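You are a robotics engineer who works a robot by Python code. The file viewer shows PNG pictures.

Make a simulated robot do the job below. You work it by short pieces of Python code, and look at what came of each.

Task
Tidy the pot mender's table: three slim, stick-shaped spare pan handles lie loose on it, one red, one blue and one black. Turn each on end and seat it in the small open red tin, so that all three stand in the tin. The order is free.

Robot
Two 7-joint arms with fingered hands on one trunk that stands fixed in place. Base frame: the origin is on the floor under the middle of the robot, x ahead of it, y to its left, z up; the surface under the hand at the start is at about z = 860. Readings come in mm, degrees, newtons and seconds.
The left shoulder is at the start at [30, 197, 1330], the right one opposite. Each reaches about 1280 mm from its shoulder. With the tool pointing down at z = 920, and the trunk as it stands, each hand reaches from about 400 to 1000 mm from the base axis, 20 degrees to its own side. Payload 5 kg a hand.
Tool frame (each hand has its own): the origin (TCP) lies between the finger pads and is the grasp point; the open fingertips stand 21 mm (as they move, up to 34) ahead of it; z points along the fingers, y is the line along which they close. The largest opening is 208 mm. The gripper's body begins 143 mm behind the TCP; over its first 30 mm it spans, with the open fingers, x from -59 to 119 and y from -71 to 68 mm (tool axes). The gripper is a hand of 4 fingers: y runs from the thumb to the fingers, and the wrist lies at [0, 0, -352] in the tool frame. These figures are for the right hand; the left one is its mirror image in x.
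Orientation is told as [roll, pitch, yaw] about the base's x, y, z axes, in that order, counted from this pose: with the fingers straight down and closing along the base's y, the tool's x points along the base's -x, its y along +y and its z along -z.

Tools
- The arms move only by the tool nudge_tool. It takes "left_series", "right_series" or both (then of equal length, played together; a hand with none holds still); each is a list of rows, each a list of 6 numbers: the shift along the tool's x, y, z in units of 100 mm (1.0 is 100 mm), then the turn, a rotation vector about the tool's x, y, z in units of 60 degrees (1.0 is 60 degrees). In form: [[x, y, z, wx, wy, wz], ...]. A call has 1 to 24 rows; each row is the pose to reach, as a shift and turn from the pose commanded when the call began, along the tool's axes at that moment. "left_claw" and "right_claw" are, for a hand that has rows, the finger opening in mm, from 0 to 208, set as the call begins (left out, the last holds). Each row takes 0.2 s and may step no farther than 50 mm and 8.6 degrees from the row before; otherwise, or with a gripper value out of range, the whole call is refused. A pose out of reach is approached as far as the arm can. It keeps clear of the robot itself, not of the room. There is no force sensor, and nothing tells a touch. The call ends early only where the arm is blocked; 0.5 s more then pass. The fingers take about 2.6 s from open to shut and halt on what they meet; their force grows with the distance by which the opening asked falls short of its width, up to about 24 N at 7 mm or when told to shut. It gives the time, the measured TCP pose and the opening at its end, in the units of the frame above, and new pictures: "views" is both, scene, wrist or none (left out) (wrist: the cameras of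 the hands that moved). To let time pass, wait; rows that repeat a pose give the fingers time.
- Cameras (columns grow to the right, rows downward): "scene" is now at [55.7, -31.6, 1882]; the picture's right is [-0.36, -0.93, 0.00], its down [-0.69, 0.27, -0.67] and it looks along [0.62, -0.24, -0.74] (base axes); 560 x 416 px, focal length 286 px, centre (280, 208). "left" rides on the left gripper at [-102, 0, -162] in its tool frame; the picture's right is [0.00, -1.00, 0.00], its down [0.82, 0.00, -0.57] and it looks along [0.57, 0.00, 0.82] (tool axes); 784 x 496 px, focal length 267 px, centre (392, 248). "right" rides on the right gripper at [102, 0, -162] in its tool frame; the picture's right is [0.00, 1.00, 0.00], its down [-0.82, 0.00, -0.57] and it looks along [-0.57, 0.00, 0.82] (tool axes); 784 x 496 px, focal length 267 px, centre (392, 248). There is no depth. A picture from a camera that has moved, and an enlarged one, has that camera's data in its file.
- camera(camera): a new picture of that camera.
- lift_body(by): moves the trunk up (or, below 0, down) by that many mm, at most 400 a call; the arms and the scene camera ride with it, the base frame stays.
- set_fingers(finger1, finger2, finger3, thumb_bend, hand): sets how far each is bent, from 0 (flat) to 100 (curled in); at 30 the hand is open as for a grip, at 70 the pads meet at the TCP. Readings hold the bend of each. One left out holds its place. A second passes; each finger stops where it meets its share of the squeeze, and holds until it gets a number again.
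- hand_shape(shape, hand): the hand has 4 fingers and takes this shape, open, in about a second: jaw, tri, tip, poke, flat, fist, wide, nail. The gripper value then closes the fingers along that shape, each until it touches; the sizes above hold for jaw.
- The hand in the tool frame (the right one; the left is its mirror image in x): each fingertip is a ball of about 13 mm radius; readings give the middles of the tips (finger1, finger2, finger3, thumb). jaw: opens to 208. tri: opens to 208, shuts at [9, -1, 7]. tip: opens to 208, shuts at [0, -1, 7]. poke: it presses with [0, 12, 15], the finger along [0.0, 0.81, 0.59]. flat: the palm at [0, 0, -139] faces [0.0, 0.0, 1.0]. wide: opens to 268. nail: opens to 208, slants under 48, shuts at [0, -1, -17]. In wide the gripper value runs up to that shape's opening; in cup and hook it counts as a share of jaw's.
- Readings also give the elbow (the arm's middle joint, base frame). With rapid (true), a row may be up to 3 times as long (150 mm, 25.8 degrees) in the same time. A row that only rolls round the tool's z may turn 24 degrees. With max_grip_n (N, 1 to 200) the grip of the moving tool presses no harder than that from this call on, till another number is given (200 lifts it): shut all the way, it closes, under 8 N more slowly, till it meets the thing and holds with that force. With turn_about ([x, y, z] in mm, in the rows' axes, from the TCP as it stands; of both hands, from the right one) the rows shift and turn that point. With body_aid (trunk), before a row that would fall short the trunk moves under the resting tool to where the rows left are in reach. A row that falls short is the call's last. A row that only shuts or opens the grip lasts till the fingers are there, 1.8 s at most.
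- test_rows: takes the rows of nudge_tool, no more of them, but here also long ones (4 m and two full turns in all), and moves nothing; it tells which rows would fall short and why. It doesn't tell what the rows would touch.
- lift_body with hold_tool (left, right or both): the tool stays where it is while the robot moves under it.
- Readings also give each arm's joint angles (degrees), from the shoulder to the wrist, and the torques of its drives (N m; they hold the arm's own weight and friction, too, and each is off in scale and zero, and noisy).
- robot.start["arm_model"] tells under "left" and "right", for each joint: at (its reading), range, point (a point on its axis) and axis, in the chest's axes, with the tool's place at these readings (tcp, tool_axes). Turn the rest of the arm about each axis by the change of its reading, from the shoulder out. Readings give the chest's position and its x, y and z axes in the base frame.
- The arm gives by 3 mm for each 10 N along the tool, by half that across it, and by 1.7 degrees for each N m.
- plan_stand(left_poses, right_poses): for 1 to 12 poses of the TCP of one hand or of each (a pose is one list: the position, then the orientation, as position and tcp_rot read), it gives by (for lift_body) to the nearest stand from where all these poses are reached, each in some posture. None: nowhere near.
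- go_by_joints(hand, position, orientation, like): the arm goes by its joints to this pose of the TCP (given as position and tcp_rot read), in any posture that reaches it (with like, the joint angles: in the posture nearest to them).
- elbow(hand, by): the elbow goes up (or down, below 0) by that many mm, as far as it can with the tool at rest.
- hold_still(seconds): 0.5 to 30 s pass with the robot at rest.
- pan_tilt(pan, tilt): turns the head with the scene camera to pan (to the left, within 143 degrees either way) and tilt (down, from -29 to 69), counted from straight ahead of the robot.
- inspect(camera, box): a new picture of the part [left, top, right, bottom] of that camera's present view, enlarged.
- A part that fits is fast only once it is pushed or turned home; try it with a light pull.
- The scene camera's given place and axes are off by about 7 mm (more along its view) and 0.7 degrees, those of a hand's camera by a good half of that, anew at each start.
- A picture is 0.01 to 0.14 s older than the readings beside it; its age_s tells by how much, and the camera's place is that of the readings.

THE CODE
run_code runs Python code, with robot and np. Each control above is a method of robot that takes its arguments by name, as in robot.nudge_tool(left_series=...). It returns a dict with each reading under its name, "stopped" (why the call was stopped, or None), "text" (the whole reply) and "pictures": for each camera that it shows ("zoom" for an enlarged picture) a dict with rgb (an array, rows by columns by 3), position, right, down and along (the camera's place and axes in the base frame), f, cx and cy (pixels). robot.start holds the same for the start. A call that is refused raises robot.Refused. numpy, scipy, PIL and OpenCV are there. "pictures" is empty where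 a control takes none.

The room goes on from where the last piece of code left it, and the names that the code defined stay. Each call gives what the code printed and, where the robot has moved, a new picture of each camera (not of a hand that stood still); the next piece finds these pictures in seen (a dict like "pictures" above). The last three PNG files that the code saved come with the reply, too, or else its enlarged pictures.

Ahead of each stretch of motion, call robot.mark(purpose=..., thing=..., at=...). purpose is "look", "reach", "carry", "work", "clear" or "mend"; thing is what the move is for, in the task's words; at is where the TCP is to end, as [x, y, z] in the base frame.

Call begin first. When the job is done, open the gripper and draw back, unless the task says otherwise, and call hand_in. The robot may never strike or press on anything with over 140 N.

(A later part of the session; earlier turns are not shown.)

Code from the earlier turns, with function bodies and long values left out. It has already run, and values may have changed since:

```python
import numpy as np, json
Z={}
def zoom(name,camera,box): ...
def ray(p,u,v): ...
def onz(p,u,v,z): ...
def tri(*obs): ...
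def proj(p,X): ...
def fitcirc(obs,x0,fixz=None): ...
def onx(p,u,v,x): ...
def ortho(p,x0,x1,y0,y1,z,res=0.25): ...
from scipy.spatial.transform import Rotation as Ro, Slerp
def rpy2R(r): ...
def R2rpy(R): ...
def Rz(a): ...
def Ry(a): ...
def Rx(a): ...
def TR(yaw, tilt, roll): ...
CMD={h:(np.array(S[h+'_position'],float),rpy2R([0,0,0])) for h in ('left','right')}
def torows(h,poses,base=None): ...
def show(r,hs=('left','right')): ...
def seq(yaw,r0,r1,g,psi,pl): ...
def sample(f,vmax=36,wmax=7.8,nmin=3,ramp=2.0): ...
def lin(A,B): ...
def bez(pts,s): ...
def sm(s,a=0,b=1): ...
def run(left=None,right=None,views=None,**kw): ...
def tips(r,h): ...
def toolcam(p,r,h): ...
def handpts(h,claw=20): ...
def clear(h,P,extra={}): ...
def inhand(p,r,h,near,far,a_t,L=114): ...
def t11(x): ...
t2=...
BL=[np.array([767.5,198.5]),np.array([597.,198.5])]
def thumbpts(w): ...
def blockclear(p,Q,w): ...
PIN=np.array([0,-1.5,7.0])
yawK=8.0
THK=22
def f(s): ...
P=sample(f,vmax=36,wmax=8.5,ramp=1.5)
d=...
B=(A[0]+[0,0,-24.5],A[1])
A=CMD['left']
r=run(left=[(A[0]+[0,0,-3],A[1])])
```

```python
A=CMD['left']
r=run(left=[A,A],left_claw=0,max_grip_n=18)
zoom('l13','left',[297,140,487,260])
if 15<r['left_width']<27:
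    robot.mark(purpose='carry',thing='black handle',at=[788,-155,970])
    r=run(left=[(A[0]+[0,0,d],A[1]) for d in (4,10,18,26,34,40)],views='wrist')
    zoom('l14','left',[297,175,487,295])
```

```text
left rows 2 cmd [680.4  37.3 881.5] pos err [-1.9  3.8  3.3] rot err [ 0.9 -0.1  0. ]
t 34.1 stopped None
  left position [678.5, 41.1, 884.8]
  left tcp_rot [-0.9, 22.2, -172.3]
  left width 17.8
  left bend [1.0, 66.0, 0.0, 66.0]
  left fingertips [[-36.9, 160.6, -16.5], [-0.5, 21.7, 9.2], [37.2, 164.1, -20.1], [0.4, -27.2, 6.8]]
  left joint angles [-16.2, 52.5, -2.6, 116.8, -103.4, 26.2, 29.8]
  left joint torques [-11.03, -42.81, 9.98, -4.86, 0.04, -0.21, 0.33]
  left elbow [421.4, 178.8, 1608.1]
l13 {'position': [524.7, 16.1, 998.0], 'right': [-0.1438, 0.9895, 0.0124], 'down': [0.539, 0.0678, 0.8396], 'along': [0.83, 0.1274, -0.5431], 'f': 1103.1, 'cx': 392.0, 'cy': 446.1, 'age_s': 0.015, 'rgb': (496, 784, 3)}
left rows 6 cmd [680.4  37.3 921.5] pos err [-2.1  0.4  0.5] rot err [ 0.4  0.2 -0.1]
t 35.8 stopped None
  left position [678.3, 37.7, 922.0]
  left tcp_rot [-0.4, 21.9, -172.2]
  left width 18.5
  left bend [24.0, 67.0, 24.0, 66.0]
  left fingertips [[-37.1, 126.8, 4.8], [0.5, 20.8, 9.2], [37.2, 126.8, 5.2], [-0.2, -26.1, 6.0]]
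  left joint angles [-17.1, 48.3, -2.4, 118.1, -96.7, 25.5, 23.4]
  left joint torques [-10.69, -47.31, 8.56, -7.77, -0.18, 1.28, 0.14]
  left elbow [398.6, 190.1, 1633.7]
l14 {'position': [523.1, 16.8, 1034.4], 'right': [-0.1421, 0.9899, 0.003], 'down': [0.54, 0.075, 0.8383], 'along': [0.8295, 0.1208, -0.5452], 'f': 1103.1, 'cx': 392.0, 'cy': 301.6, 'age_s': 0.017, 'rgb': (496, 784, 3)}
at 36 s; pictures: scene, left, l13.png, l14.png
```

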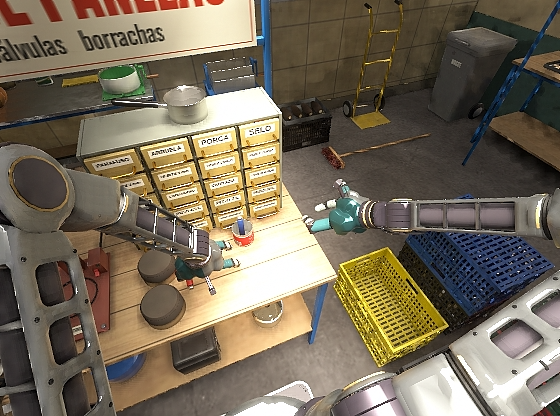

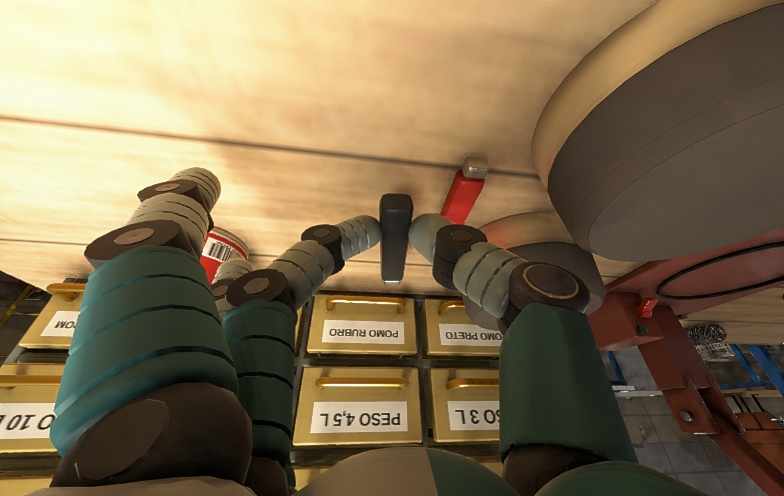

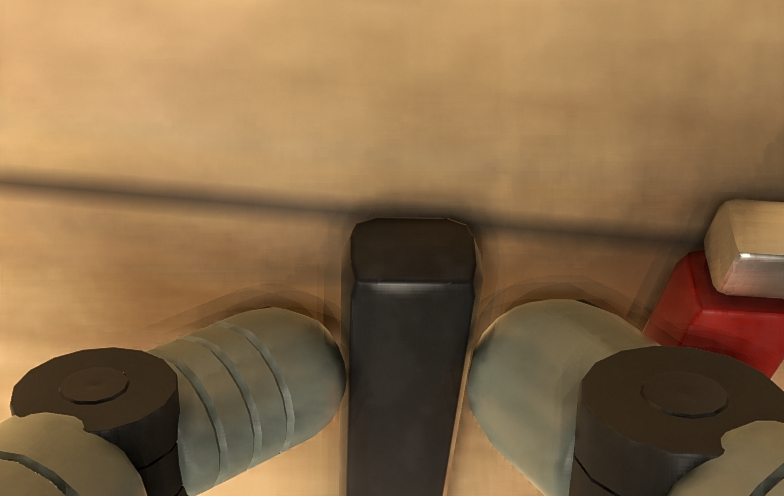

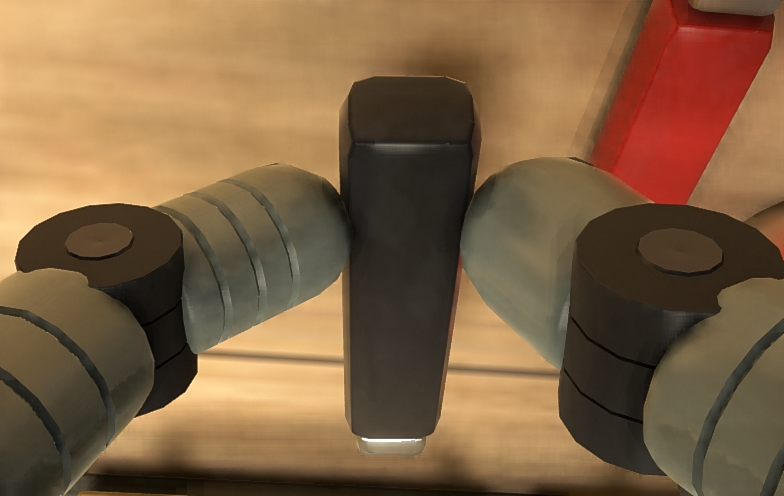

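```python
def axes(h,th):
    sx=1 if h=='right' else -1;t=np.radians(th)
    return np.array([-sx*np.cos(t),0,np.sin(t)]),np.array([sx*np.sin(t),0,np.cos(t)])
a_,d_=axes('left',22.1)
# on the table (known level): l10 gives scale
for th in (22,23.5,25,26.5):
    a_,d_=axes('left',th);n_,f_=inhand(Z['l14'],r,'left',(411,143),(395,436),a_)
    q=toolcam(Z['l14'],r,'left');dep=(n_-q['position'])@q['along']
    print(th,np.round(n_,1),np.round(f_,1),'width',round((472-352)*dep/1103.1,1))
for z in (875.5,878): print(np.round(onz(Z['l10'],361,190,z),1),np.round(onz(Z['l10'],456,190,z),1),np.round(onz(Z['l10'],395,465,z),1))
```

```text
22 [-16.9  -4.9   8. ] [88.8 -2.8 50.7] width 20.6
23.5 [-21.5  -4.7  -1.2] [83.  -2.8 44.3] width 19.5
25 [-26.3  -4.5 -10.5] [77.1 -2.8 37.7] width 18.4
26.5 [-31.1  -4.3 -20. ] [71.  -2.7 30.9] width 17.2
[662.6  29.8 875.5] [659.8  49.5 875.5] [775.7  53.5 875.5]
[660.2  29.5 878. ] [657.5  48.9 878. ] [771.4  52.8 878. ]
at 36 s; pictures: none, as the robot has not moved
```

```python
footK=np.array([94,-2.6,58.4]);aKt=axes('left',23)[0]+[0,0.017,0];aKt/=np.linalg.norm(aKt)
def upright(Q,a_t,lean=(0,0)):
    v=Q@a_t;w=np.array([-np.radians(lean[0]),-np.radians(lean[1]),-1]);w/=np.linalg.norm(w)
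    ax=np.cross(v,w);return Ro.from_rotvec(ax/np.linalg.norm(ax)*np.arcsin(np.linalg.norm(ax))).as_matrix()@Q
psiK=-4
QPK=upright(TR(psiK,67,0),aKt,(0.7,0));corr=Ro.from_matrix(QPK@TR(psiK,67,0).T).as_rotvec()
hovK=np.array([795,-155.5,958.])-QPK@footK;print(hovK,np.degrees(corr))
A=CMD['left']
def f(s):
    u=min(1,s/0.96)
    return bez([A[0],A[0]+[-10,-10,150],[640,-60,1075],[690,-150,1080],hovK],s),Ro.from_rotvec(corr*u).as_matrix()@TR(yawK+(psiK-yawK)*u,THK+(67-THK)*u,180*(1-u))
P=sample(f,vmax=38,wmax=8.5,ramp=1.6);print(len(P))
clear('left',P,{'foot':(footK,10)})
print('foot to blocks',min(max(np.hypot(*((p+Q@footK)[:2]-c))-70,(p+Q@footK)[2]-940) for p,Q in P for c in BL))
print('thumb to blocks',min(min(blockclear(p,Q,20)) for p,Q in P))
print(robot.test_rows(left_series=torows('left',P[:24]))['text'])
print([np.round(p).tolist() for p,Q in P])
```

```text
[ 779.65945855 -149.86648095 1067.48173935] [-0.97151834  0.76783632  0.01186934]
23
idle1    minz     37 to pulls     28 to tin     65 y  -104..  -25
idle3    minz     65 to pulls     58 to tin     39 y   -80..   -1
idle1o   minz     60 to pulls     48 to tin     64 y  -136..   15
idle3o   minz     89 to pulls     50 to tin     26 y  -119..   30
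tknuck   minz    108 to pulls    118 to tin    149 y  -221..  108
fknuck   minz    112 to pulls    108 to tin    123 y   -71..  -40
cam      minz    152 to pulls    152 to tin    272 y  -187..   10
tip      minz     46 to pulls     49 to tin    110 y  -150..   37
wrist    minz    289 to pulls    248 to tin    346 y  -125..   18
foot     minz     42 to pulls     48 to tin     11 y  -156..   81
foot to blocks 49.68987945489542
thumb to blocks 34.2
every row is in reach
left fingertips at the last pose, as now bent (base frame): [[805.0, -23.0, 1098.0], [787.0, -128.0, 1065.0], [776.0, -22.0, 1031.0], [781.0, -175.0, 1066.0]]
[[680.0, 37.0, 930.0], [678.0, 33.0, 953.0], [675.0, 28.0, 975.0], [673.0, 22.0, 994.0], [671.0, 14.0, 1010.0], [669.0, 5.0, 1023.0], [667.0, -5.0, 1034.0], [667.0, -16.0, 1044.0], [667.0, -28.0, 1051.0], [668.0, -40.0, 1058.0], [670.0, -52.0, 1063.0], [673.0, -65.0, 1067.0], [677.0, -77.0, 1069.0], [682.0, -89.0, 1072.0], [688.0, -100.0, 1073.0], [696.0, -111.0, 1074.0], [705.0, -120.0, 1074.0], [715.0, -129.0, 1074.0], [727.0, -136.0, 1073.0], [739.0, -142.0, 1072.0], [753.0, -147.0, 1071.0], [768.0, -149.0, 1069.0], [780.0, -150.0, 1067.0]]
at 36 s; pictures: scene
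```

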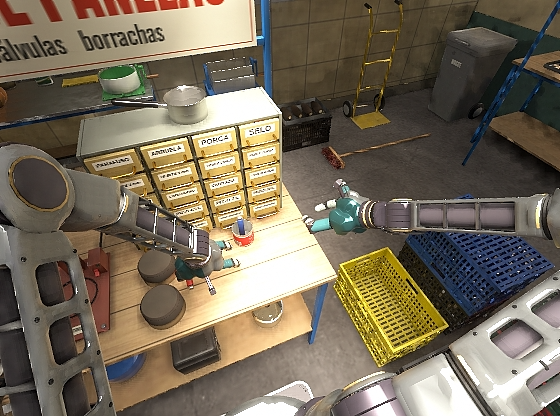

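```python
r=run(left=P,views='both');print(tips(r,'left'))
zoom('l15','left',[287,180,537,338])
zoom('r17','right',[170,0,430,165])
```

```text
left rows 23 cmd [ 779.7 -149.9 1067.5] pos err [-2.6 -0.1  0.4] rot err [ 0.3 -0.1 -0.2]
t 42.4 stopped None
  left position [777.1, -150.0, 1067.9]
  left tcp_rot [-1.8, -66.4, -2.5]
  left width 18.4
  left bend [25.0, 67.0, 26.0, 66.0]
  left fingertips [[-37.4, 124.1, 7.5], [0.0, 21.4, 7.6], [36.8, 124.3, 5.8], [0.0, -25.3, 5.4]]
  left joint angles [-70.0, 72.0, -43.3, 119.1, 30.7, -40.3, 109.5]
  left joint torques [-6.63, -47.09, -11.74, -6.85, 1.49, -4.08, -0.11]
  left elbow [216.3, -163.8, 1585.4]
[[ 807.9  -27.4 1097.6]
 [ 785.6 -129.2 1064.6]
 [ 776.7  -25.8 1030.3]
 [ 780.2 -175.6 1066.1]]
l15 {'position': [669.8, -139.2, 1226.1], 'right': [-0.0699, -0.9974, 0.0171], 'down': [-0.8497, 0.0506, -0.5248], 'along': [0.5226, -0.0512, -0.8511], 'f': 838.4, 'cx': 329.3, 'cy': 213.5, 'age_s': 0.037, 'rgb': (496, 784, 3)}
r17 {'position': [589.2, -428.2, 1268.0], 'right': [0.4187, -0.9081, -0.0039], 'down': [-0.8669, -0.3985, -0.2996], 'along': [0.2706, 0.1288, -0.954], 'f': 803.7, 'cx': 668.6, 'cy': 745.5, 'age_s': 0.038, 'rgb': (496, 784, 3)}
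at 42 s; pictures: scene, left, l15.png, r17.png
```

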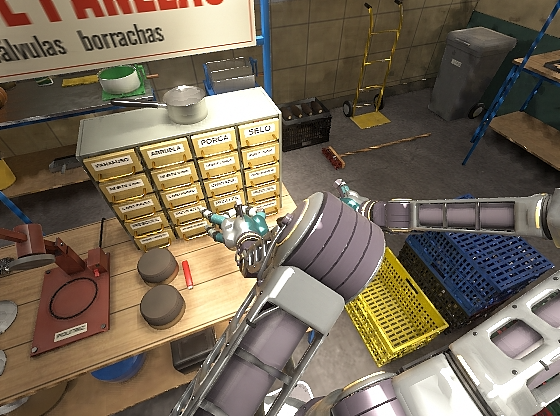

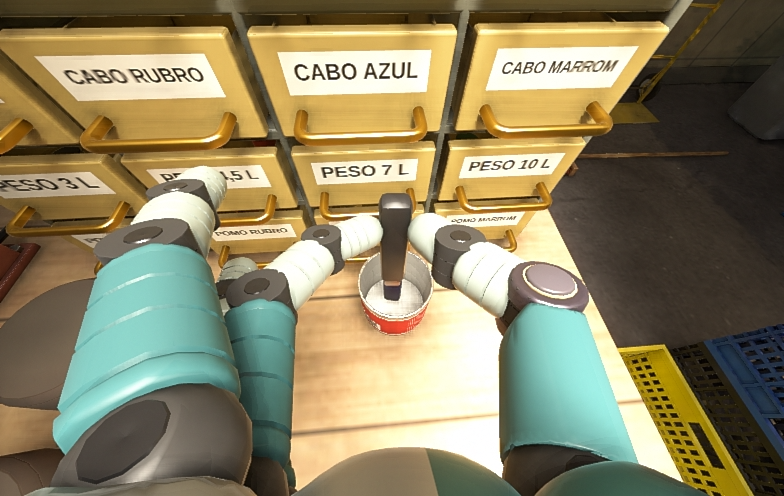

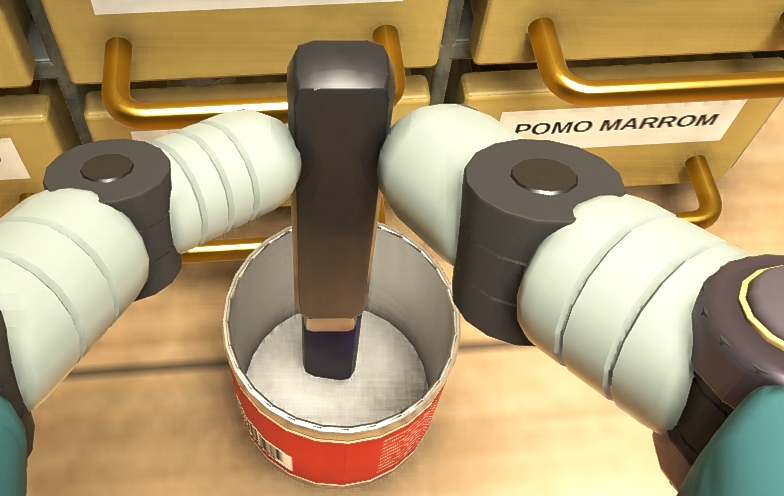

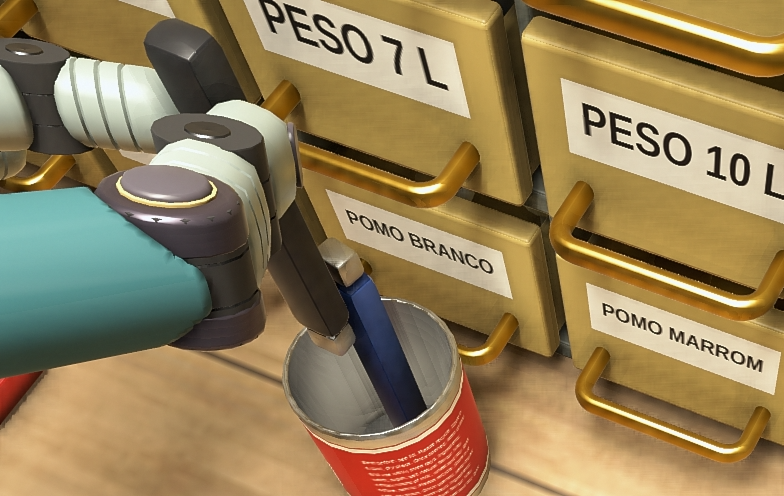

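```python
zoom('r18','right',[235,55,365,180])
print('top NR',tri((Z['l15'],386,89),(Z['r17'],177,63)))
print('bot NR',tri((Z['l15'],360,316),(Z['r17'],335,337)))
print('tip NR',tri((Z['l15'],353,331),(Z['r17'],340,355)))
rimL=[(Z['l15'],u,v) for u,v in [(224,320),(240,268),(280,234),(400,234),(440,268),(459,330),(440,385),(395,421),(340,430),(280,416),(238,372)]]
rimR=[(Z['r17'],u,v) for u,v in [(284,380),(295,340),(400,299),(440,320),(461,360),(445,405),(400,433),(345,438),(300,415)]]
print('rimL',fitcirc(rimL,[800,-155,44],937)[0],'rimR',fitcirc(rimR,[800,-155,44],937)[0],'both',fitcirc(rimL+rimR,[800,-155,44,937])[0])
print('floorL',fitcirc([(Z['l15'],u,v) for u,v in [(248,372),(262,338),(295,316),(390,321),(418,350),(427,385)]],[800,-155,42],863)[0])
print('blue foot near edge',onz(Z['l15'],306,375,863),onz(Z['l15'],351,379,863),'blue top NR',onz(Z['r17'],352,291,977))
Qm=rpy2R(r['left_tcp_rot']);pm=np.array(r['left_position']);print('foot model',pm+Qm@footK,Qm@aKt)
```

```text
r18 {'position': [589.2, -428.2, 1268.0], 'right': [0.4187, -0.9081, -0.0039], 'down': [-0.8669, -0.3985, -0.2996], 'along': [0.2706, 0.1288, -0.954], 'f': 1060.8, 'cx': 757.1, 'cy': 765.8, 'age_s': 0.038, 'rgb': (496, 784, 3)}
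top NR (array([ 785.2, -161.8, 1086.8]), [0.6, 0.6])
bot NR (array([ 789.1, -162.6,  967.7]), [1.6, 1.6])
tip NR (array([ 788.5, -160.6,  956.5]), [1.5, 1.5])
rimL [ 801.3 -158.    43.9] rimR [ 803.4 -162.5   44.5] both [ 805.  -158.6   44.9  932.3]
floorL [ 800.5 -158.1   41.3]
blue foot near edge [ 807.34063817 -144.43466418  863.        ] [ 804.14191648 -164.70421624  863.        ] blue top NR [ 810.65521224 -163.64347437  977.        ]
foot model [ 792.67314029 -155.11726673  958.42575242] [-0.00994222  0.00515635 -0.99993728]
at 42 s; pictures: r18.png
```

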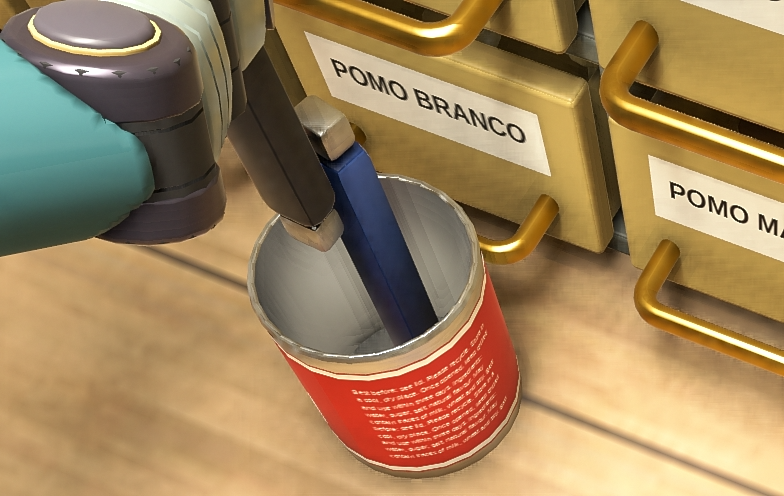

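```python
zoom('r19','right',[190,0,320,82])
zoom('r20','right',[230,68,360,150])
zoom('l16','left',[320,185,470,310])
```

```text
r19 {'position': [589.2, -428.2, 1268.0], 'right': [0.4187, -0.9081, -0.0039], 'down': [-0.8669, -0.3985, -0.2996], 'along': [0.2706, 0.1288, -0.954], 'f': 1612.3, 'cx': 1218.2, 'cy': 1495.6, 'age_s': 0.038, 'rgb': (496, 784, 3)}
r20 {'position': [589.2, -428.2, 1268.0], 'right': [0.4187, -0.9081, -0.0039], 'down': [-0.8669, -0.3985, -0.2996], 'along': [0.2706, 0.1288, -0.954], 'f': 1612.3, 'cx': 977.0, 'cy': 1086.3, 'age_s': 0.038, 'rgb': (496, 784, 3)}
l16 {'position': [669.8, -139.2, 1226.1], 'right': [-0.0699, -0.9974, 0.0171], 'down': [-0.8497, 0.0506, -0.5248], 'along': [0.5226, -0.0512, -0.8511], 'f': 1060.8, 'cx': 380.1, 'cy': 250.0, 'age_s': 0.037, 'rgb': (496, 784, 3)}
at 42 s; pictures: r19.png, r20.png, l16.png
```

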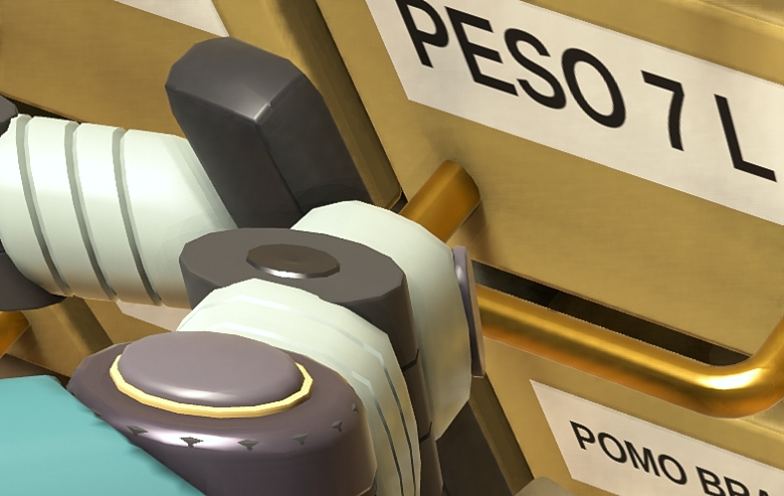

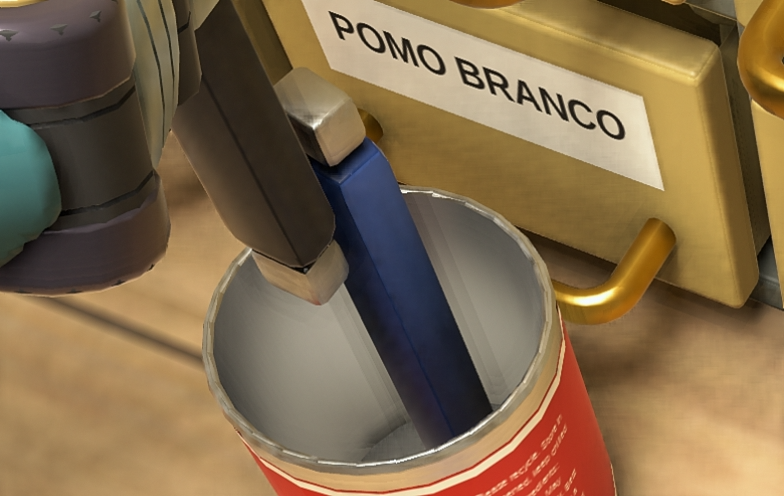

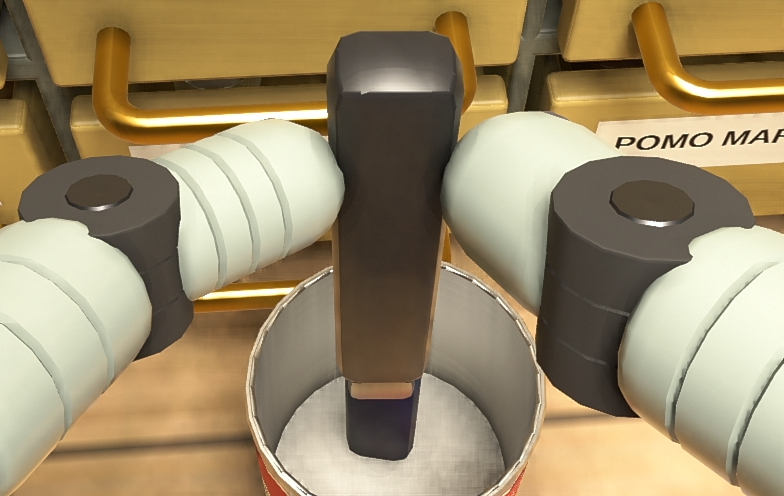

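```python
def az(p,u,v):
    o,d=ray(p,u,v);return o[:2],d[:2]/np.linalg.norm(d[:2])
def cross2(a,b):
    t=np.linalg.solve(np.stack([a[1],-b[1]],1),b[0]-a[0]);x=a[0]+a[1]*t[0];return np.round(x,1)
def zat(p,u,v,xy):
    o,d=ray(p,u,v);return round(o[2]+d[2]*np.linalg.norm(xy-o[:2])/np.linalg.norm(d[:2]),1)
for nm,a,b in [('black top',('r19',260,123),('l16',451,95)),('black bot',('r20',303,266),('l16',417,380)),('blue foot/top',('r20',342,190),('l16',408,458)),('blue foot/low',('r20',451,430),('l16',408,458))]:
    xy=cross2(az(Z[a[0]],*a[1:]),az(Z[b[0]],*b[1:]));print(nm,xy,zat(Z[a[0]],*a[1:],xy),zat(Z[b[0]],*b[1:],xy))
```

```text
black top [ 789.5 -162.5] 1084.3 1082.0
black bot [ 789.9 -162.2] 968.8 962.0
blue foot/top [ 807.3 -165.4] 976.3 855.9
blue foot/low [ 807.1 -165.4] 896.2 856.4
at 42 s; pictures: none, as the robot has not moved
```

```python
A=CMD['left'];f0=A[0]+A[1]@footK
def f(s):
    Q=Rz(-5*sm(s,0,0.45))@A[1]
    ft=f0+np.array([-2.8,-1.5,0])*sm(s,0,0.2)+[0,0,-92.5*s]
    return ft-Q@footK,Q
P=sample(f,vmax=16,ramp=3)
clear('left',P[-1:])
r=run(left=P,views='both');print(tips(r,'left'))
zoom('l17','left',[300,185,490,335])
zoom('r21','right',[220,55,370,180])
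```

```text
idle1    minz    128 to pulls     20 to tin     91 y   -29..  -29
idle3    minz     60 to pulls     49 to tin     70 y   -26..  -26
idle1o   minz    138 to pulls     36 to tin    130 y    13..   13
idle3o   minz     70 to pulls     66 to tin    115 y    16..   16
tknuck   minz    120 to pulls    126 to tin     74 y  -215.. -215
fknuck   minz    119 to pulls    103 to tin     74 y   -67..  -67
cam      minz    250 to pulls    153 to tin    191 y  -131.. -131
tip      minz     94 to pulls     51 to tin     17 y  -151.. -151
wrist    minz    196 to pulls    334 to tin    293 y   -97..  -97
left rows 9 cmd [ 777.4 -150.1  975. ] pos err [-2.9  0.9  1. ] rot err [ 0.2 -0.1 -0.1]
t 44.7 stopped None
  left position [774.5, -149.2, 976.0]
  left tcp_rot [-2.0, -66.4, -7.3]
  left width 17.7
  left bend [25.0, 67.0, 26.0, 66.0]
  left fingertips [[-36.7, 124.6, 6.6], [0.0, 21.4, 7.6], [37.0, 123.4, 7.0], [0.0, -25.8, 6.2]]
  left joint angles [-62.8, 79.9, -38.7, 117.2, 24.4, -50.6, 114.2]
  left joint torques [-8.18, -49.7, -11.37, -3.8, 2.11, -3.78, -0.18]
  left elbow [272.1, -172.0, 1520.5]
[[ 814.8  -29.1 1005.2]
 [ 784.8 -129.2  972.7]
 [ 785.7  -26.6  937.6]
 [ 776.  -175.6  973.9]]
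l17 {'position': [668.3, -129.4, 1135.0], 'right': [-0.1546, -0.9879, 0.0161], 'down': [-0.8441, 0.1235, -0.5218], 'along': [0.5135, -0.0942, -0.8529], 'f': 884.0, 'cx': 382.1, 'cy': 208.3, 'age_s': 0.04, 'rgb': (496, 784, 3)}
r21 {'position': [589.3, -428.2, 1267.9], 'right': [0.4188, -0.908, -0.0037], 'down': [-0.8668, -0.3985, -0.2997], 'along': [0.2707, 0.1288, -0.954], 'f': 1060.8, 'cx': 776.9, 'cy': 765.8, 'age_s': 0.041, 'rgb': (496, 784, 3)}
at 45 s; pictures: scene, left, l17.png, r21.png
```

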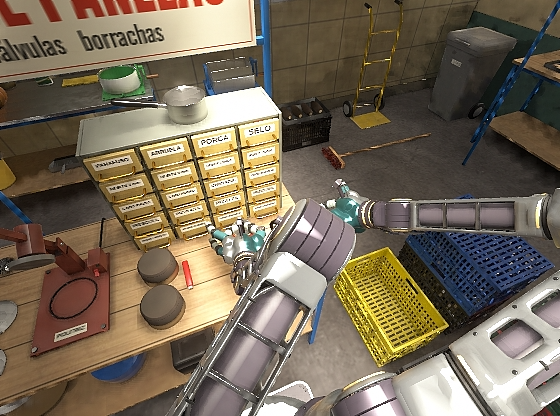

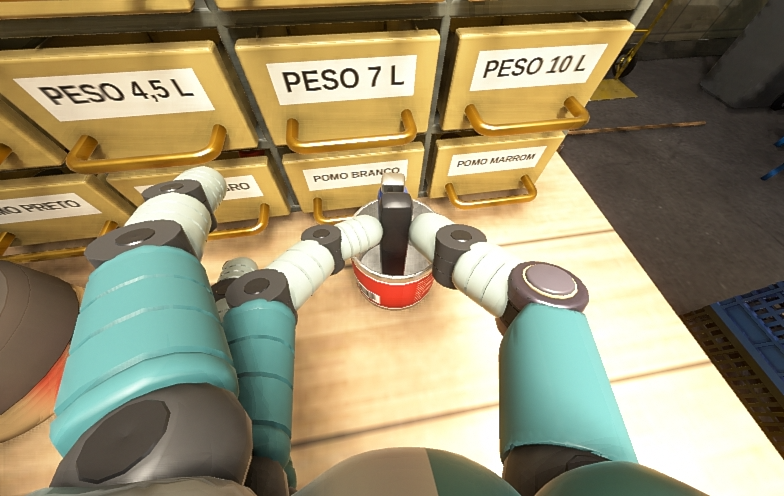

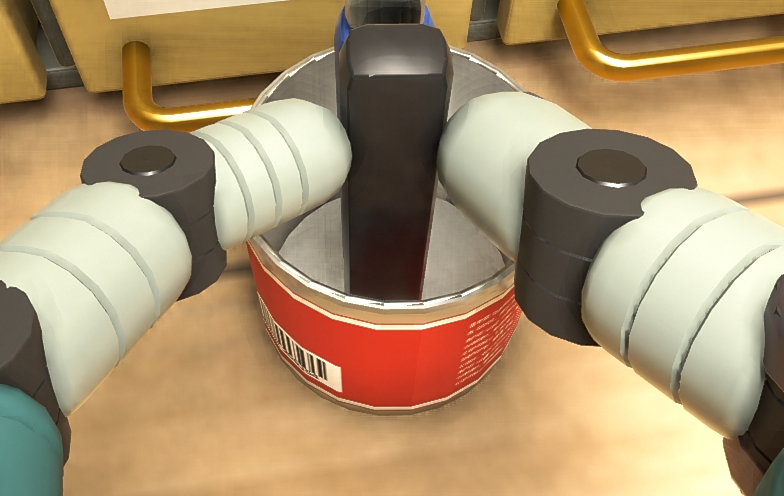

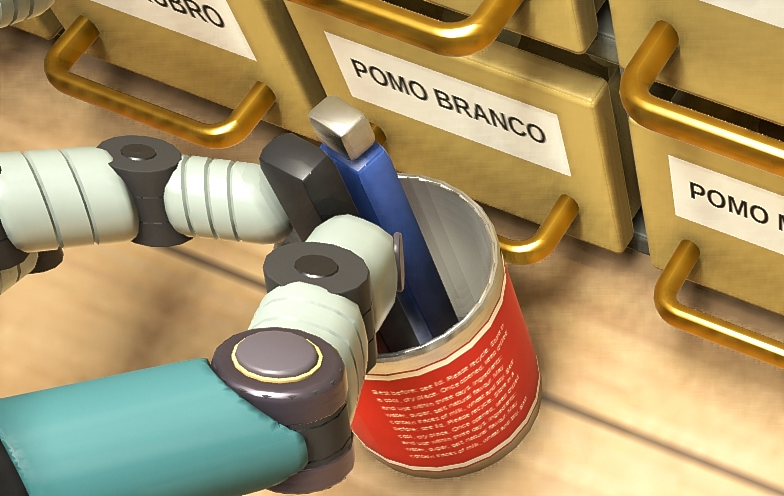

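```python
zoom('r22','right',[235,60,345,130])
xy=cross2(az(Z['r21'],300,180),az(Z['l17'],442,77));print('black top NR',xy,zat(Z['r21'],300,180,xy),zat(Z['l17'],442,77,xy))
print('blue top',zat(Z['r21'],335,115,np.array([815.3,-157.1])),'black top',zat(Z['r21'],293,157,xy+[8.1,8.3]))
```

```text
r22 {'position': [589.3, -428.2, 1267.9], 'right': [0.4188, -0.908, -0.0037], 'down': [-0.8668, -0.3985, -0.2997], 'along': [0.2707, 0.1288, -0.954], 'f': 1894.3, 'cx': 1114.7, 'cy': 1332.1, 'age_s': 0.041, 'rgb': (496, 784, 3)}
black top NR [ 785.9 -163. ] 992.2 990.1
blue top 990.9 black top 991.3
at 45 s; pictures: r22.png
```

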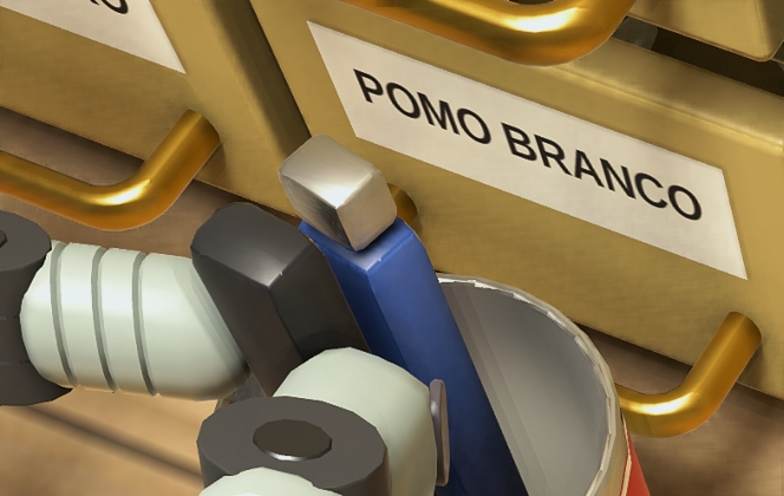

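```python
A=CMD['left']
r=run(left=[(A[0]+[0,0,-1.5],A[1])])
robot.mark(purpose='clear',thing='black handle',at=[690,-135,1010])
r=run(left=[CMD['left']]*2,left_claw=38,views='wrist')
zoom('l18','left',[300,155,490,305])
zoom('r23','right',[220,55,370,180])
```

```text
left rows 1 cmd [ 777.4 -150.1  973.5] pos err [-1.4 -0.4  2.1] rot err [ 0.2 -0.1 -0.1]
t 45.4 stopped None
  left position [776.0, -150.5, 975.6]
  left tcp_rot [-1.9, -66.4, -7.3]
  left width 18.8
  left bend [25.0, 67.0, 26.0, 66.0]
  left fingertips [[-36.7, 124.6, 6.6], [0.0, 21.4, 7.6], [37.0, 123.4, 7.0], [0.0, -25.8, 6.2]]
  left joint angles [-62.8, 80.0, -38.6, 117.0, 24.5, -50.5, 114.1]
  left joint torques [-8.01, -50.26, -11.49, -3.46, 1.95, -3.83, -0.13]
  left elbow [274.9, -175.5, 1514.7]
left rows 2 cmd [ 777.4 -150.1  973.5] pos err [-2.  -0.3  0.9] rot err [ 0.2 -0.1 -0.1]
t 46.9 stopped None
  left position [775.4, -150.4, 974.4]
  left tcp_rot [-1.9, -66.4, -7.3]
  left width 37.1
  left bend [0.0, 63.0, 1.0, 63.0]
  left fingertips [[-37.5, 164.0, -18.8], [0.2, 32.1, 8.5], [37.0, 162.9, -18.1], [0.0, -35.1, 5.5]]
  left joint angles [-62.7, 80.1, -38.6, 116.9, 24.5, -50.5, 114.1]
  left joint torques [-7.41, -49.84, -11.06, -3.46, 1.86, -3.73, -0.16]
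  left elbow [275.5, -174.9, 1515.5]
l18 {'position': [670.4, -130.3, 1133.8], 'right': [-0.1558, -0.9877, 0.0174], 'down': [-0.8454, 0.1242, -0.5195], 'along': [0.5109, -0.0956, -0.8543], 'f': 884.0, 'cx': 382.1, 'cy': 307.5, 'age_s': 0.044, 'rgb': (496, 784, 3)}
r23 {'position': [589.4, -428.2, 1267.9], 'right': [0.4188, -0.908, -0.0039], 'down': [-0.8668, -0.3985, -0.2997], 'along': [0.2707, 0.1289, -0.954], 'f': 1060.8, 'cx': 776.9, 'cy': 765.8, 'age_s': 0.045, 'rgb': (496, 784, 3)}
at 47 s; pictures: scene, left, l18.png, r23.png
```

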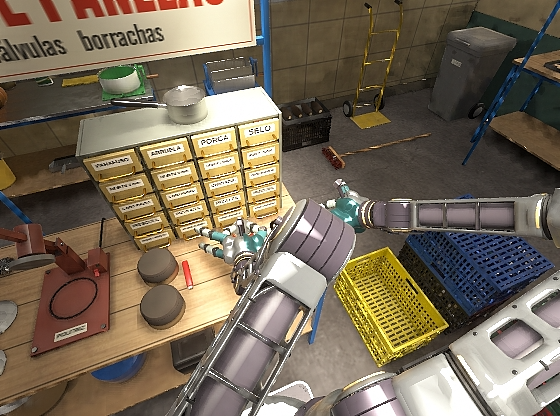

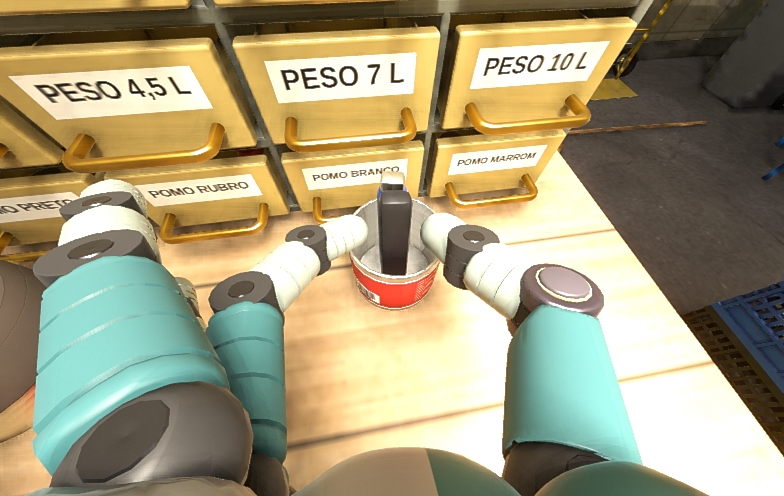

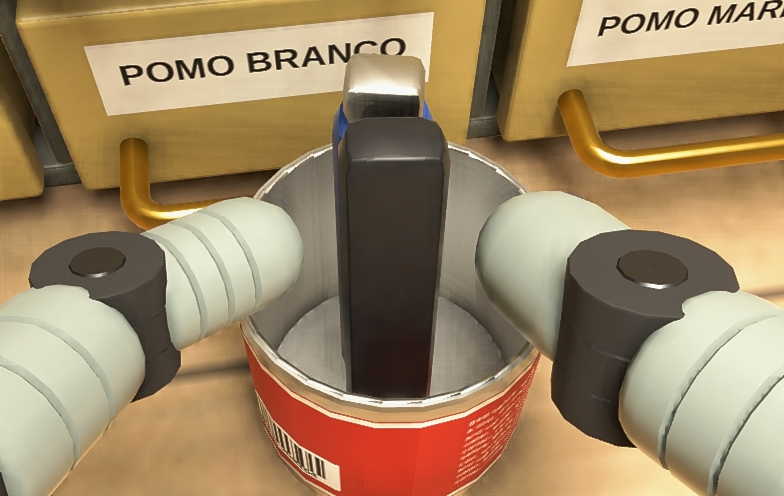

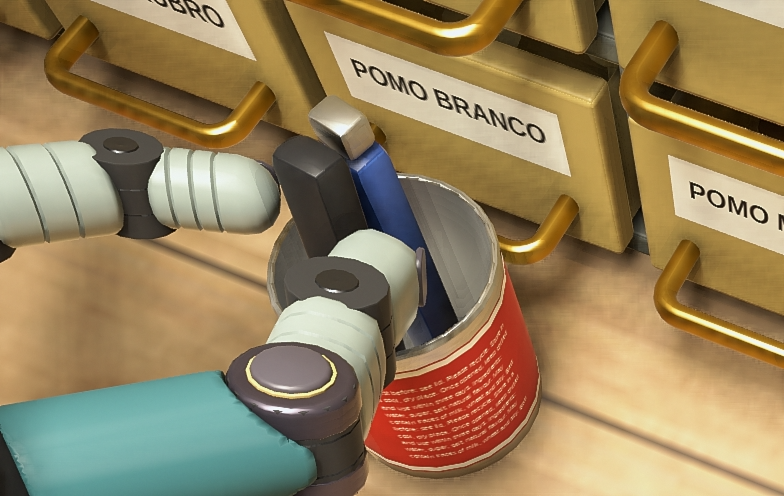

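```python
xy=cross2(az(Z['r23'],316,180),az(Z['l18'],437,159));print('black top NR',xy,zat(Z['r23'],316,180,xy))
print('black lower NR',cross2(az(Z['r23'],337,245),az(Z['l18'],431,290)))
def raw(p):
    q=dict(p);q.update(f=267.3,cx=392,cy=248);return q
L11=raw(Z['l11']);L10=raw(Z['l10']);L14=raw(Z['l14'])
top=[(L11,u,v) for u,v in [(620,287),(632,253),(680,210),(750,178),(640,303),(700,308),(770,303)]]+[(L10,u,v) for u,v in [(603,258),(620,218),(680,170),(760,143),(630,274),(700,275),(770,265)]]
l9top=[(Z['l9'],u,v) for u,v in [(322,352),(380,366),(398,405),(378,455),(320,474),(262,452),(247,408),(268,367)]]
print('top by left cam',fitcirc(top+l9top,[597,199,60,940]))
print('top all',fitcirc(top+l9top+t2,[597,199,60,940])[0])
print('base by left cam',fitcirc([(L11,u,v) for u,v in [(549,178),(560,135),(600,85),(660,45),(730,12)]]+[(Z['l9'],u,v) for u,v in [(250,335),(280,310),(315,302),(355,312)]],[597,199,70,865]))
for nm,p,u,v in [('l11 chamfer',L11,598,268),('l11 dark',L11,568,225),('l11 base',L11,549,178),('l10 ch',L10,583,240)]:
    o,d=ray(p,u,v);c=np.array([597.,199]);t=((c-o[:2])@d[:2])/(d[:2]@d[:2]);X=o+d*t;print(nm,np.round(X,1),round(np.hypot(*(X[:2]-c)),1))
print('red by left cam',[np.round(onz(Z['l10'],u,v,877),1) for u,v in [(650,214),(733,222)]], [np.round(onz(Z['l9'],u,v,875.5),1) for u,v in [(448,160),(476,160),(424,316),(447,316)]])
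```

```text
black top NR [ 791.3 -163.7] 988.0
black lower NR [ 786.1 -164.3]
top by left cam (array([594. , 197.3,  64.9, 942.1]), array([ -2.1,   8. ,  16.8,  15.7,  -5.1,  -1.3,   7.5,  -4.1,  -2. ,
         0.7,  -7.7,  -3.7,   3.3,  12.8,  -7.1,  -4.5,  -5.5,  -5.2,
       -10.5,  -5.3,  -1. ,   0.3]))
top all [596.3 196.5  63.8 941.6]
base by left cam (array([600.3, 198.7,  64.5, 850.9]), array([ 1.9,  1.6,  2.1, -1.2, -2.1,  3.1, -0.9, -2.9, -1.5]))
l11 chamfer [646.7 156.6 923. ] 65.3
l11 dark [649.1 152.3 889.5] 70.0
l11 base [648.4 153.7 845.2] 68.5
l10 ch [646.  156.9 924.6] 64.6
red by left cam [array([659.5,  91.7, 877. ]), array([659.3, 110.4, 877. ])] [array([771. , 114.9, 875.5]), array([771.1,  94.6, 875.5]), array([657.6, 110.1, 875.5]), array([657.6,  90.5, 875.5])]
at 47 s; pictures: none, as the robot has not moved
```

```python
prof=np.array([[70,860],[70,905],[67,928],[61,940],[0,940]],float)
def dprof(rr,z):
    m=1e9
    for a,b in zip(prof[:-1],prof[1:]):
        t=np.clip(((np.array([rr,z])-a)@(b-a))/((b-a)@(b-a)),0,1);m=min(m,np.linalg.norm(np.array([rr,z])-a-t*(b-a)))
    inside=z<940 and rr<np.interp(z,prof[:4,1],prof[:4,0])
    return -m if inside else m
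def bc2(p,Q,w):
    return [round(float(min(dprof(np.hypot(*((p+Q@v)[:2]-c)),(p+Q@v)[2])-rad for v,rad in thumbpts(w))),1) for c in BL]
def Qred(yw,th,rl): return Rz(yw)@Rx(rl)@Rz(-yw)@TR(yw,th,180)
for gx in (672,677,682):
  for th in (8,12,16):
    out=[]
    for yw in (-6,-10,-14,-18):
        Q=Qred(yw,th,1.5);p=np.array([gx,99.5,877.5])-Q@PIN
        out.append((yw,bc2(p,Q,34),[float(x) for x in blockclear(p,Q,34)]))
    print(gx,th,out)
for tl in (78,82):
    print(robot.test_rows(left_series=torows('left',[(np.array([760,-150,968.]),TR(-9,tl,0)),(np.array([760,-150,1065.]),TR(-9,tl,0))]))['text'][:200])
```

```text
672 8 [(-6, [15.6, -4.1], [8.5, -9.4]), (-10, [11.0, 0.5], [3.2, -4.8]), (-14, [6.7, 5.1], [-1.1, -0.0]), (-18, [2.8, 9.9], [-2.8, 4.5])]
672 12 [(-6, [19.2, -8.1], [12.7, -12.7]), (-10, [14.7, -3.5], [7.2, -8.9]), (-14, [10.2, 1.1], [2.5, -4.6]), (-18, [6.0, 6.1], [-1.3, -0.1])]
672 16 [(-6, [22.5, -12.1], [16.9, -16.1]), (-10, [18.2, -7.5], [11.3, -13.4]), (-14, [13.6, -2.7], [5.9, -9.3]), (-18, [9.2, 2.5], [1.3, -4.8])]
677 8 [(-6, [11.3, 0.2], [3.8, -5.6]), (-10, [6.7, 4.9], [-1.1, -0.3]), (-14, [2.5, 9.6], [-3.5, 4.6]), (-18, [-0.9, 14.5], [-4.4, 9.2])]
677 12 [(-6, [14.9, -3.8], [7.9, -8.8]), (-10, [10.3, 0.8], [2.7, -4.5]), (-14, [5.9, 5.8], [-1.3, -0.1]), (-18, [1.8, 10.8], [-3.8, 4.5])]
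677 16 [(-6, [18.2, -7.9], [12.0, -13.1]), (-10, [13.9, -3.2], [6.6, -9.1]), (-14, [9.2, 2.1], [1.4, -4.7]), (-18, [4.9, 6.8], [-1.2, -0.3])]
682 8 [(-6, [6.9, 4.5], [-0.8, -1.4]), (-10, [2.4, 9.2], [-4.0, 4.5]), (-14, [-0.9, 14.3], [-5.0, 9.2]), (-18, [-3.4, 19.2], [-7.8, 13.9])]
682 12 [(-6, [10.6, 0.5], [3.1, -5.3]), (-10, [6.0, 5.2], [-1.3, 0.0]), (-14, [1.6, 10.6], [-3.8, 4.5]), (-18, [-1.2, 15.4], [-4.9, 9.1])]
682 16 [(-6, [13.9, -3.6], [7.1, -8.8]), (-10, [9.5, 1.4], [1.7, -4.7]), (-14, [4.9, 6.9], [-1.6, -0.5]), (-18, [0.7, 11.2], [-3.5, 4.1])]
every row is in reach
left fingertips at the last pose, as now bent (base frame): [[773.0, 14.0, 1106.0], [771.0, -119.0, 1064.0], [758.0, 16.0, 1034.0], [757.0, -184.0, 1065.0]]
every row is in reach
left fingertips at the last pose, as now bent (base frame): [[770.0, 14.0, 1105.0], [771.0, -119.0, 1065.0], [760.0, 16.0, 1032.0], [758.0, -184.0, 1065.0]]
at 47 s; pictures: scene
```

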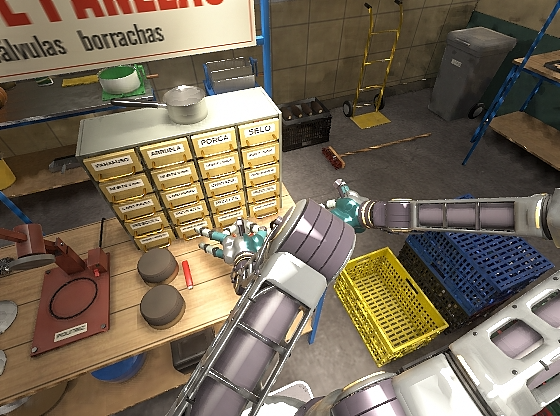

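```python
A=CMD['left'];hd=np.array([np.cos(np.radians(-9)),np.sin(np.radians(-9)),0])
E=A[0]-hd*85+[0,0,50]
robot.mark(purpose='clear',thing='black handle',at=E.round().tolist())
Lr=lin(A,(E,TR(-9,58,8)))
P=sample(lambda s:(bez([A[0],A[0]-hd*45+[0,0,14],E],s),Lr(sm(s,0.35,1))[1]),vmax=28,wmax=7,ramp=1.6)
r=run(left=P,views='both')
zoom('l19','left',[300,110,490,230])
zoom('r24','right',[230,68,360,178])
```

```text
left rows 6 cmd [ 693.5 -136.8 1023.5] pos err [-2.7  1.8  2.1] rot err [0.3 0.2 0. ]
t 49.1 stopped None
  left position [690.8, -135.0, 1025.6]
  left tcp_rot [12.9, -56.8, -24.1]
  left width 37.0
  left bend [0.0, 63.0, 0.0, 63.0]
  left fingertips [[-36.9, 164.0, -19.3], [0.2, 32.1, 8.5], [37.1, 163.4, -18.2], [0.0, -35.1, 5.5]]
  left joint angles [-71.6, 68.9, -41.4, 129.2, 20.0, -40.9, 107.3]
  left joint torques [-5.93, -43.1, -10.16, -4.5, 1.8, -3.3, -0.2]
  left elbow [201.8, -154.7, 1609.4]
l19 {'position': [606.6, -135.5, 1197.7], 'right': [-0.2244, -0.9672, -0.1189], 'down': [-0.8885, 0.2531, -0.3827], 'along': [0.4003, 0.0197, -0.9162], 'f': 1103.1, 'cx': 379.6, 'cy': 569.9, 'age_s': 0.037, 'rgb': (496, 784, 3)}
r24 {'position': [589.3, -428.3, 1267.9], 'right': [0.4188, -0.908, -0.0039], 'down': [-0.8668, -0.3985, -0.2998], 'along': [0.2708, 0.129, -0.954], 'f': 1205.5, 'cx': 829.4, 'cy': 811.6, 'age_s': 0.038, 'rgb': (496, 784, 3)}
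at 49 s; pictures: scene, left, l19.png, r24.png
```

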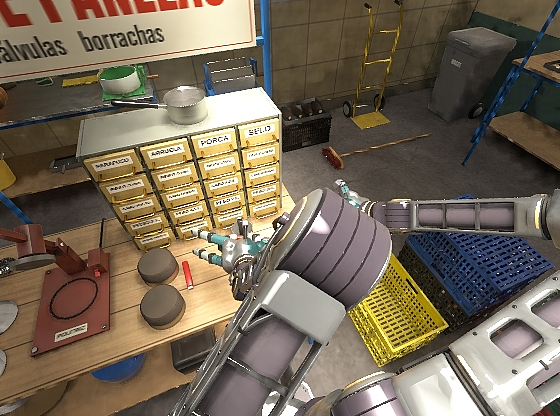

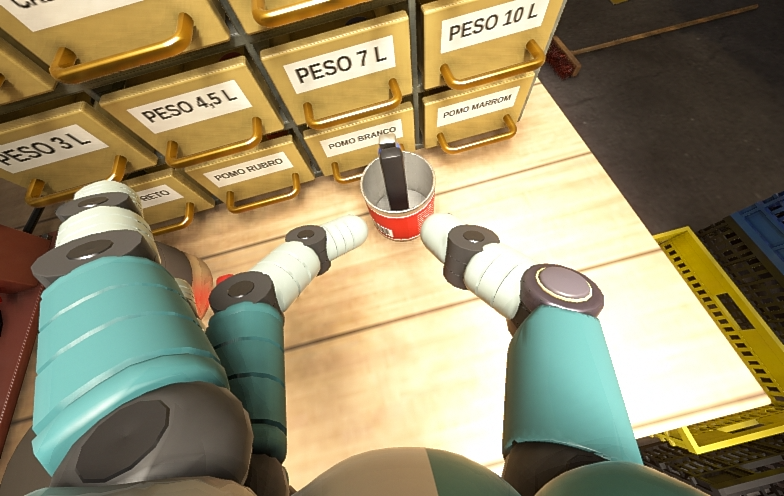

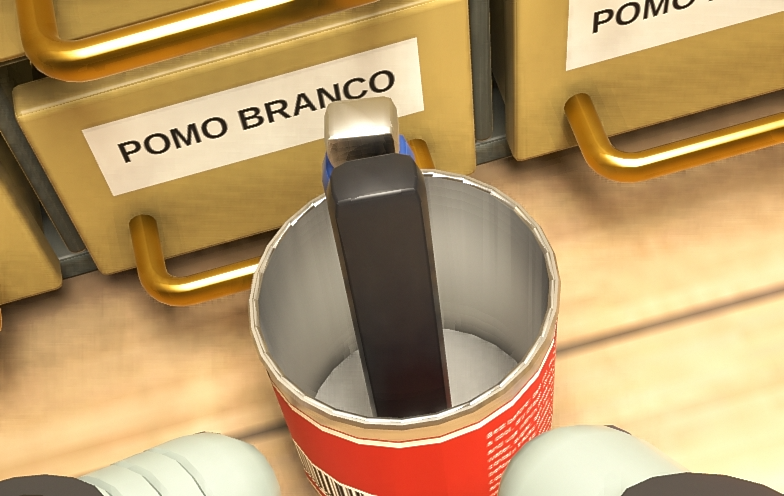

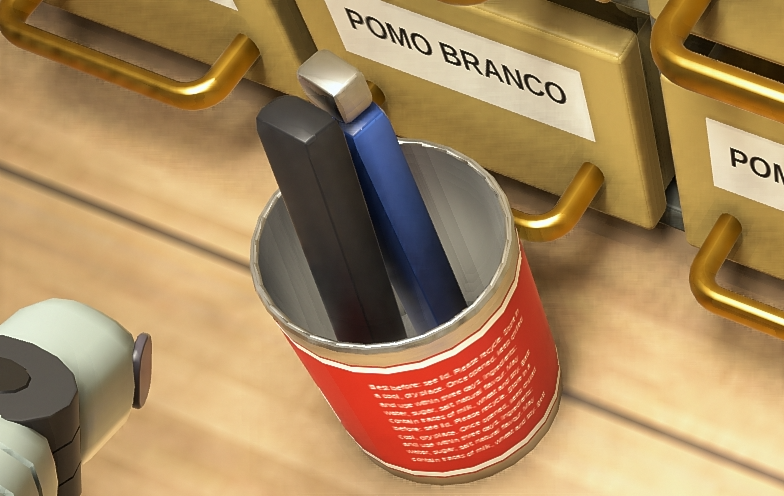

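```python
def plane(p,a,b):
    o,d1=ray(p,*a);o,d2=ray(p,*b);n=np.cross(d1,d2);return n/np.linalg.norm(n),o
def line_at(p1,p2,z):
    M=np.array([p1[0][:2],p2[0][:2]]);b=np.array([p[0]@p[1]-p[0][2]*z for p in (p1,p2)]);return np.round(np.linalg.solve(M,b),1)
pa=plane(Z['r24'],(305,146),(364,338));pb=plane(Z['l19'],(415,200),(445,405))
print('black NR',[line_at(pa,pb,z) for z in (990,937,877,863)])
print('rimL',fitcirc([(Z['l19'],u,v) for u,v in [(252,300),(270,240),(320,198),(440,172),(510,200),(556,265),(550,330),(500,395),(420,425),(340,417),(275,372)]],[800,-155,44],937)[0])
zoom('s10','scene',[140,235,233,304])
print('red scene',[np.round(onz(Z['s10'],*proj(Z['s10'],X),875),1) for X in ([771,104,875],)],proj(Z['s10'],[771,103,875])*2,proj(Z['s10'],[649,98.7,872])*2)
yawR=-12.5;THR=9
QR=Qred(yawR,THR,1.5);gR=np.array([675,100.0,877.5]);tR=gR-QR@PIN;hR=tR+[0,0,26];print(tR)
A=CMD['left']
def f(s):
    u=min(1,s/0.95)
    return bez([A[0],[630,-100,1075],[610,80,1090],hR+[0,0,90],hR],s),Rz(yawR)@Rx(1.5*u)@Rz(-yawR)@TR(-9+(yawR+9)*u,58+(THR-58)*u,8+172*u)
P=sample(f,vmax=38,wmax=8.5,ramp=1.5);print(len(P))
clear('left',P)
print('idle to handles',min(np.linalg.norm(p+Q@np.array([x,164,-19])-np.array([xx,-156,z])) for p,Q in P for x in (-37,37) for z in (940,965,990) for xx in (790,815)))
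print([bc2(p,Q,36) for p,Q in P[-5:]])
print(robot.test_rows(left_series=torows('left',P[:24]))['text'])
```

```text
black NR [array([ 793.7, -161.5]), array([ 782.9, -160.7]), array([ 770.6, -159.9]), array([ 767.8, -159.7])]
rimL [ 803.1 -155.8   44.3]
s10 {'position': [53.7, -36.5, 1882.9], 'right': [-0.3633, -0.9317, -0.0019], 'down': [-0.6917, 0.2711, -0.6694], 'along': [0.6242, -0.2418, -0.7429], 'f': 1723.2, 'cx': 843.0, 'cy': -162.3, 'age_s': 0.015, 'rgb': (416, 560, 3)}
red scene [array([771. , 104.1, 875. ])] [534.05800596 316.64936577] [609.86576217 629.04073829]
[673.56719561  98.59637547 884.37218377]
24
idle1    minz     19 to pulls     92 to tin    123 y   -49..  -15
idle3    minz     31 to pulls     81 to tin    100 y   -32..   32
idle1o   minz     43 to pulls     79 to tin    118 y   -79..   15
idle3o   minz     55 to pulls     64 to tin     85 y   -70..   51
tknuck   minz     96 to pulls    150 to tin    164 y  -198..  174
fknuck   minz     94 to pulls    165 to tin    172 y   -55..   27
cam      minz    167 to pulls    219 to tin    277 y  -149..  123
tip      minz     25 to pulls    139 to tin     89 y  -135..   99
wrist    minz    297 to pulls    175 to tin    361 y   -88..  105
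idle to handles 118.47633675369288
[[56.8, 28.3], [44.0, 23.1], [33.7, 18.4], [20.1, 17.0], [15.7, 14.2]]
every row is in reach
left fingertips at the last pose, as now bent (base frame): [[597.0, -51.0, 920.0], [666.0, 69.0, 902.0], [669.0, -67.0, 932.0], [680.0, 134.0, 907.0]]
at 49 s; pictures: scene, s10.png
```

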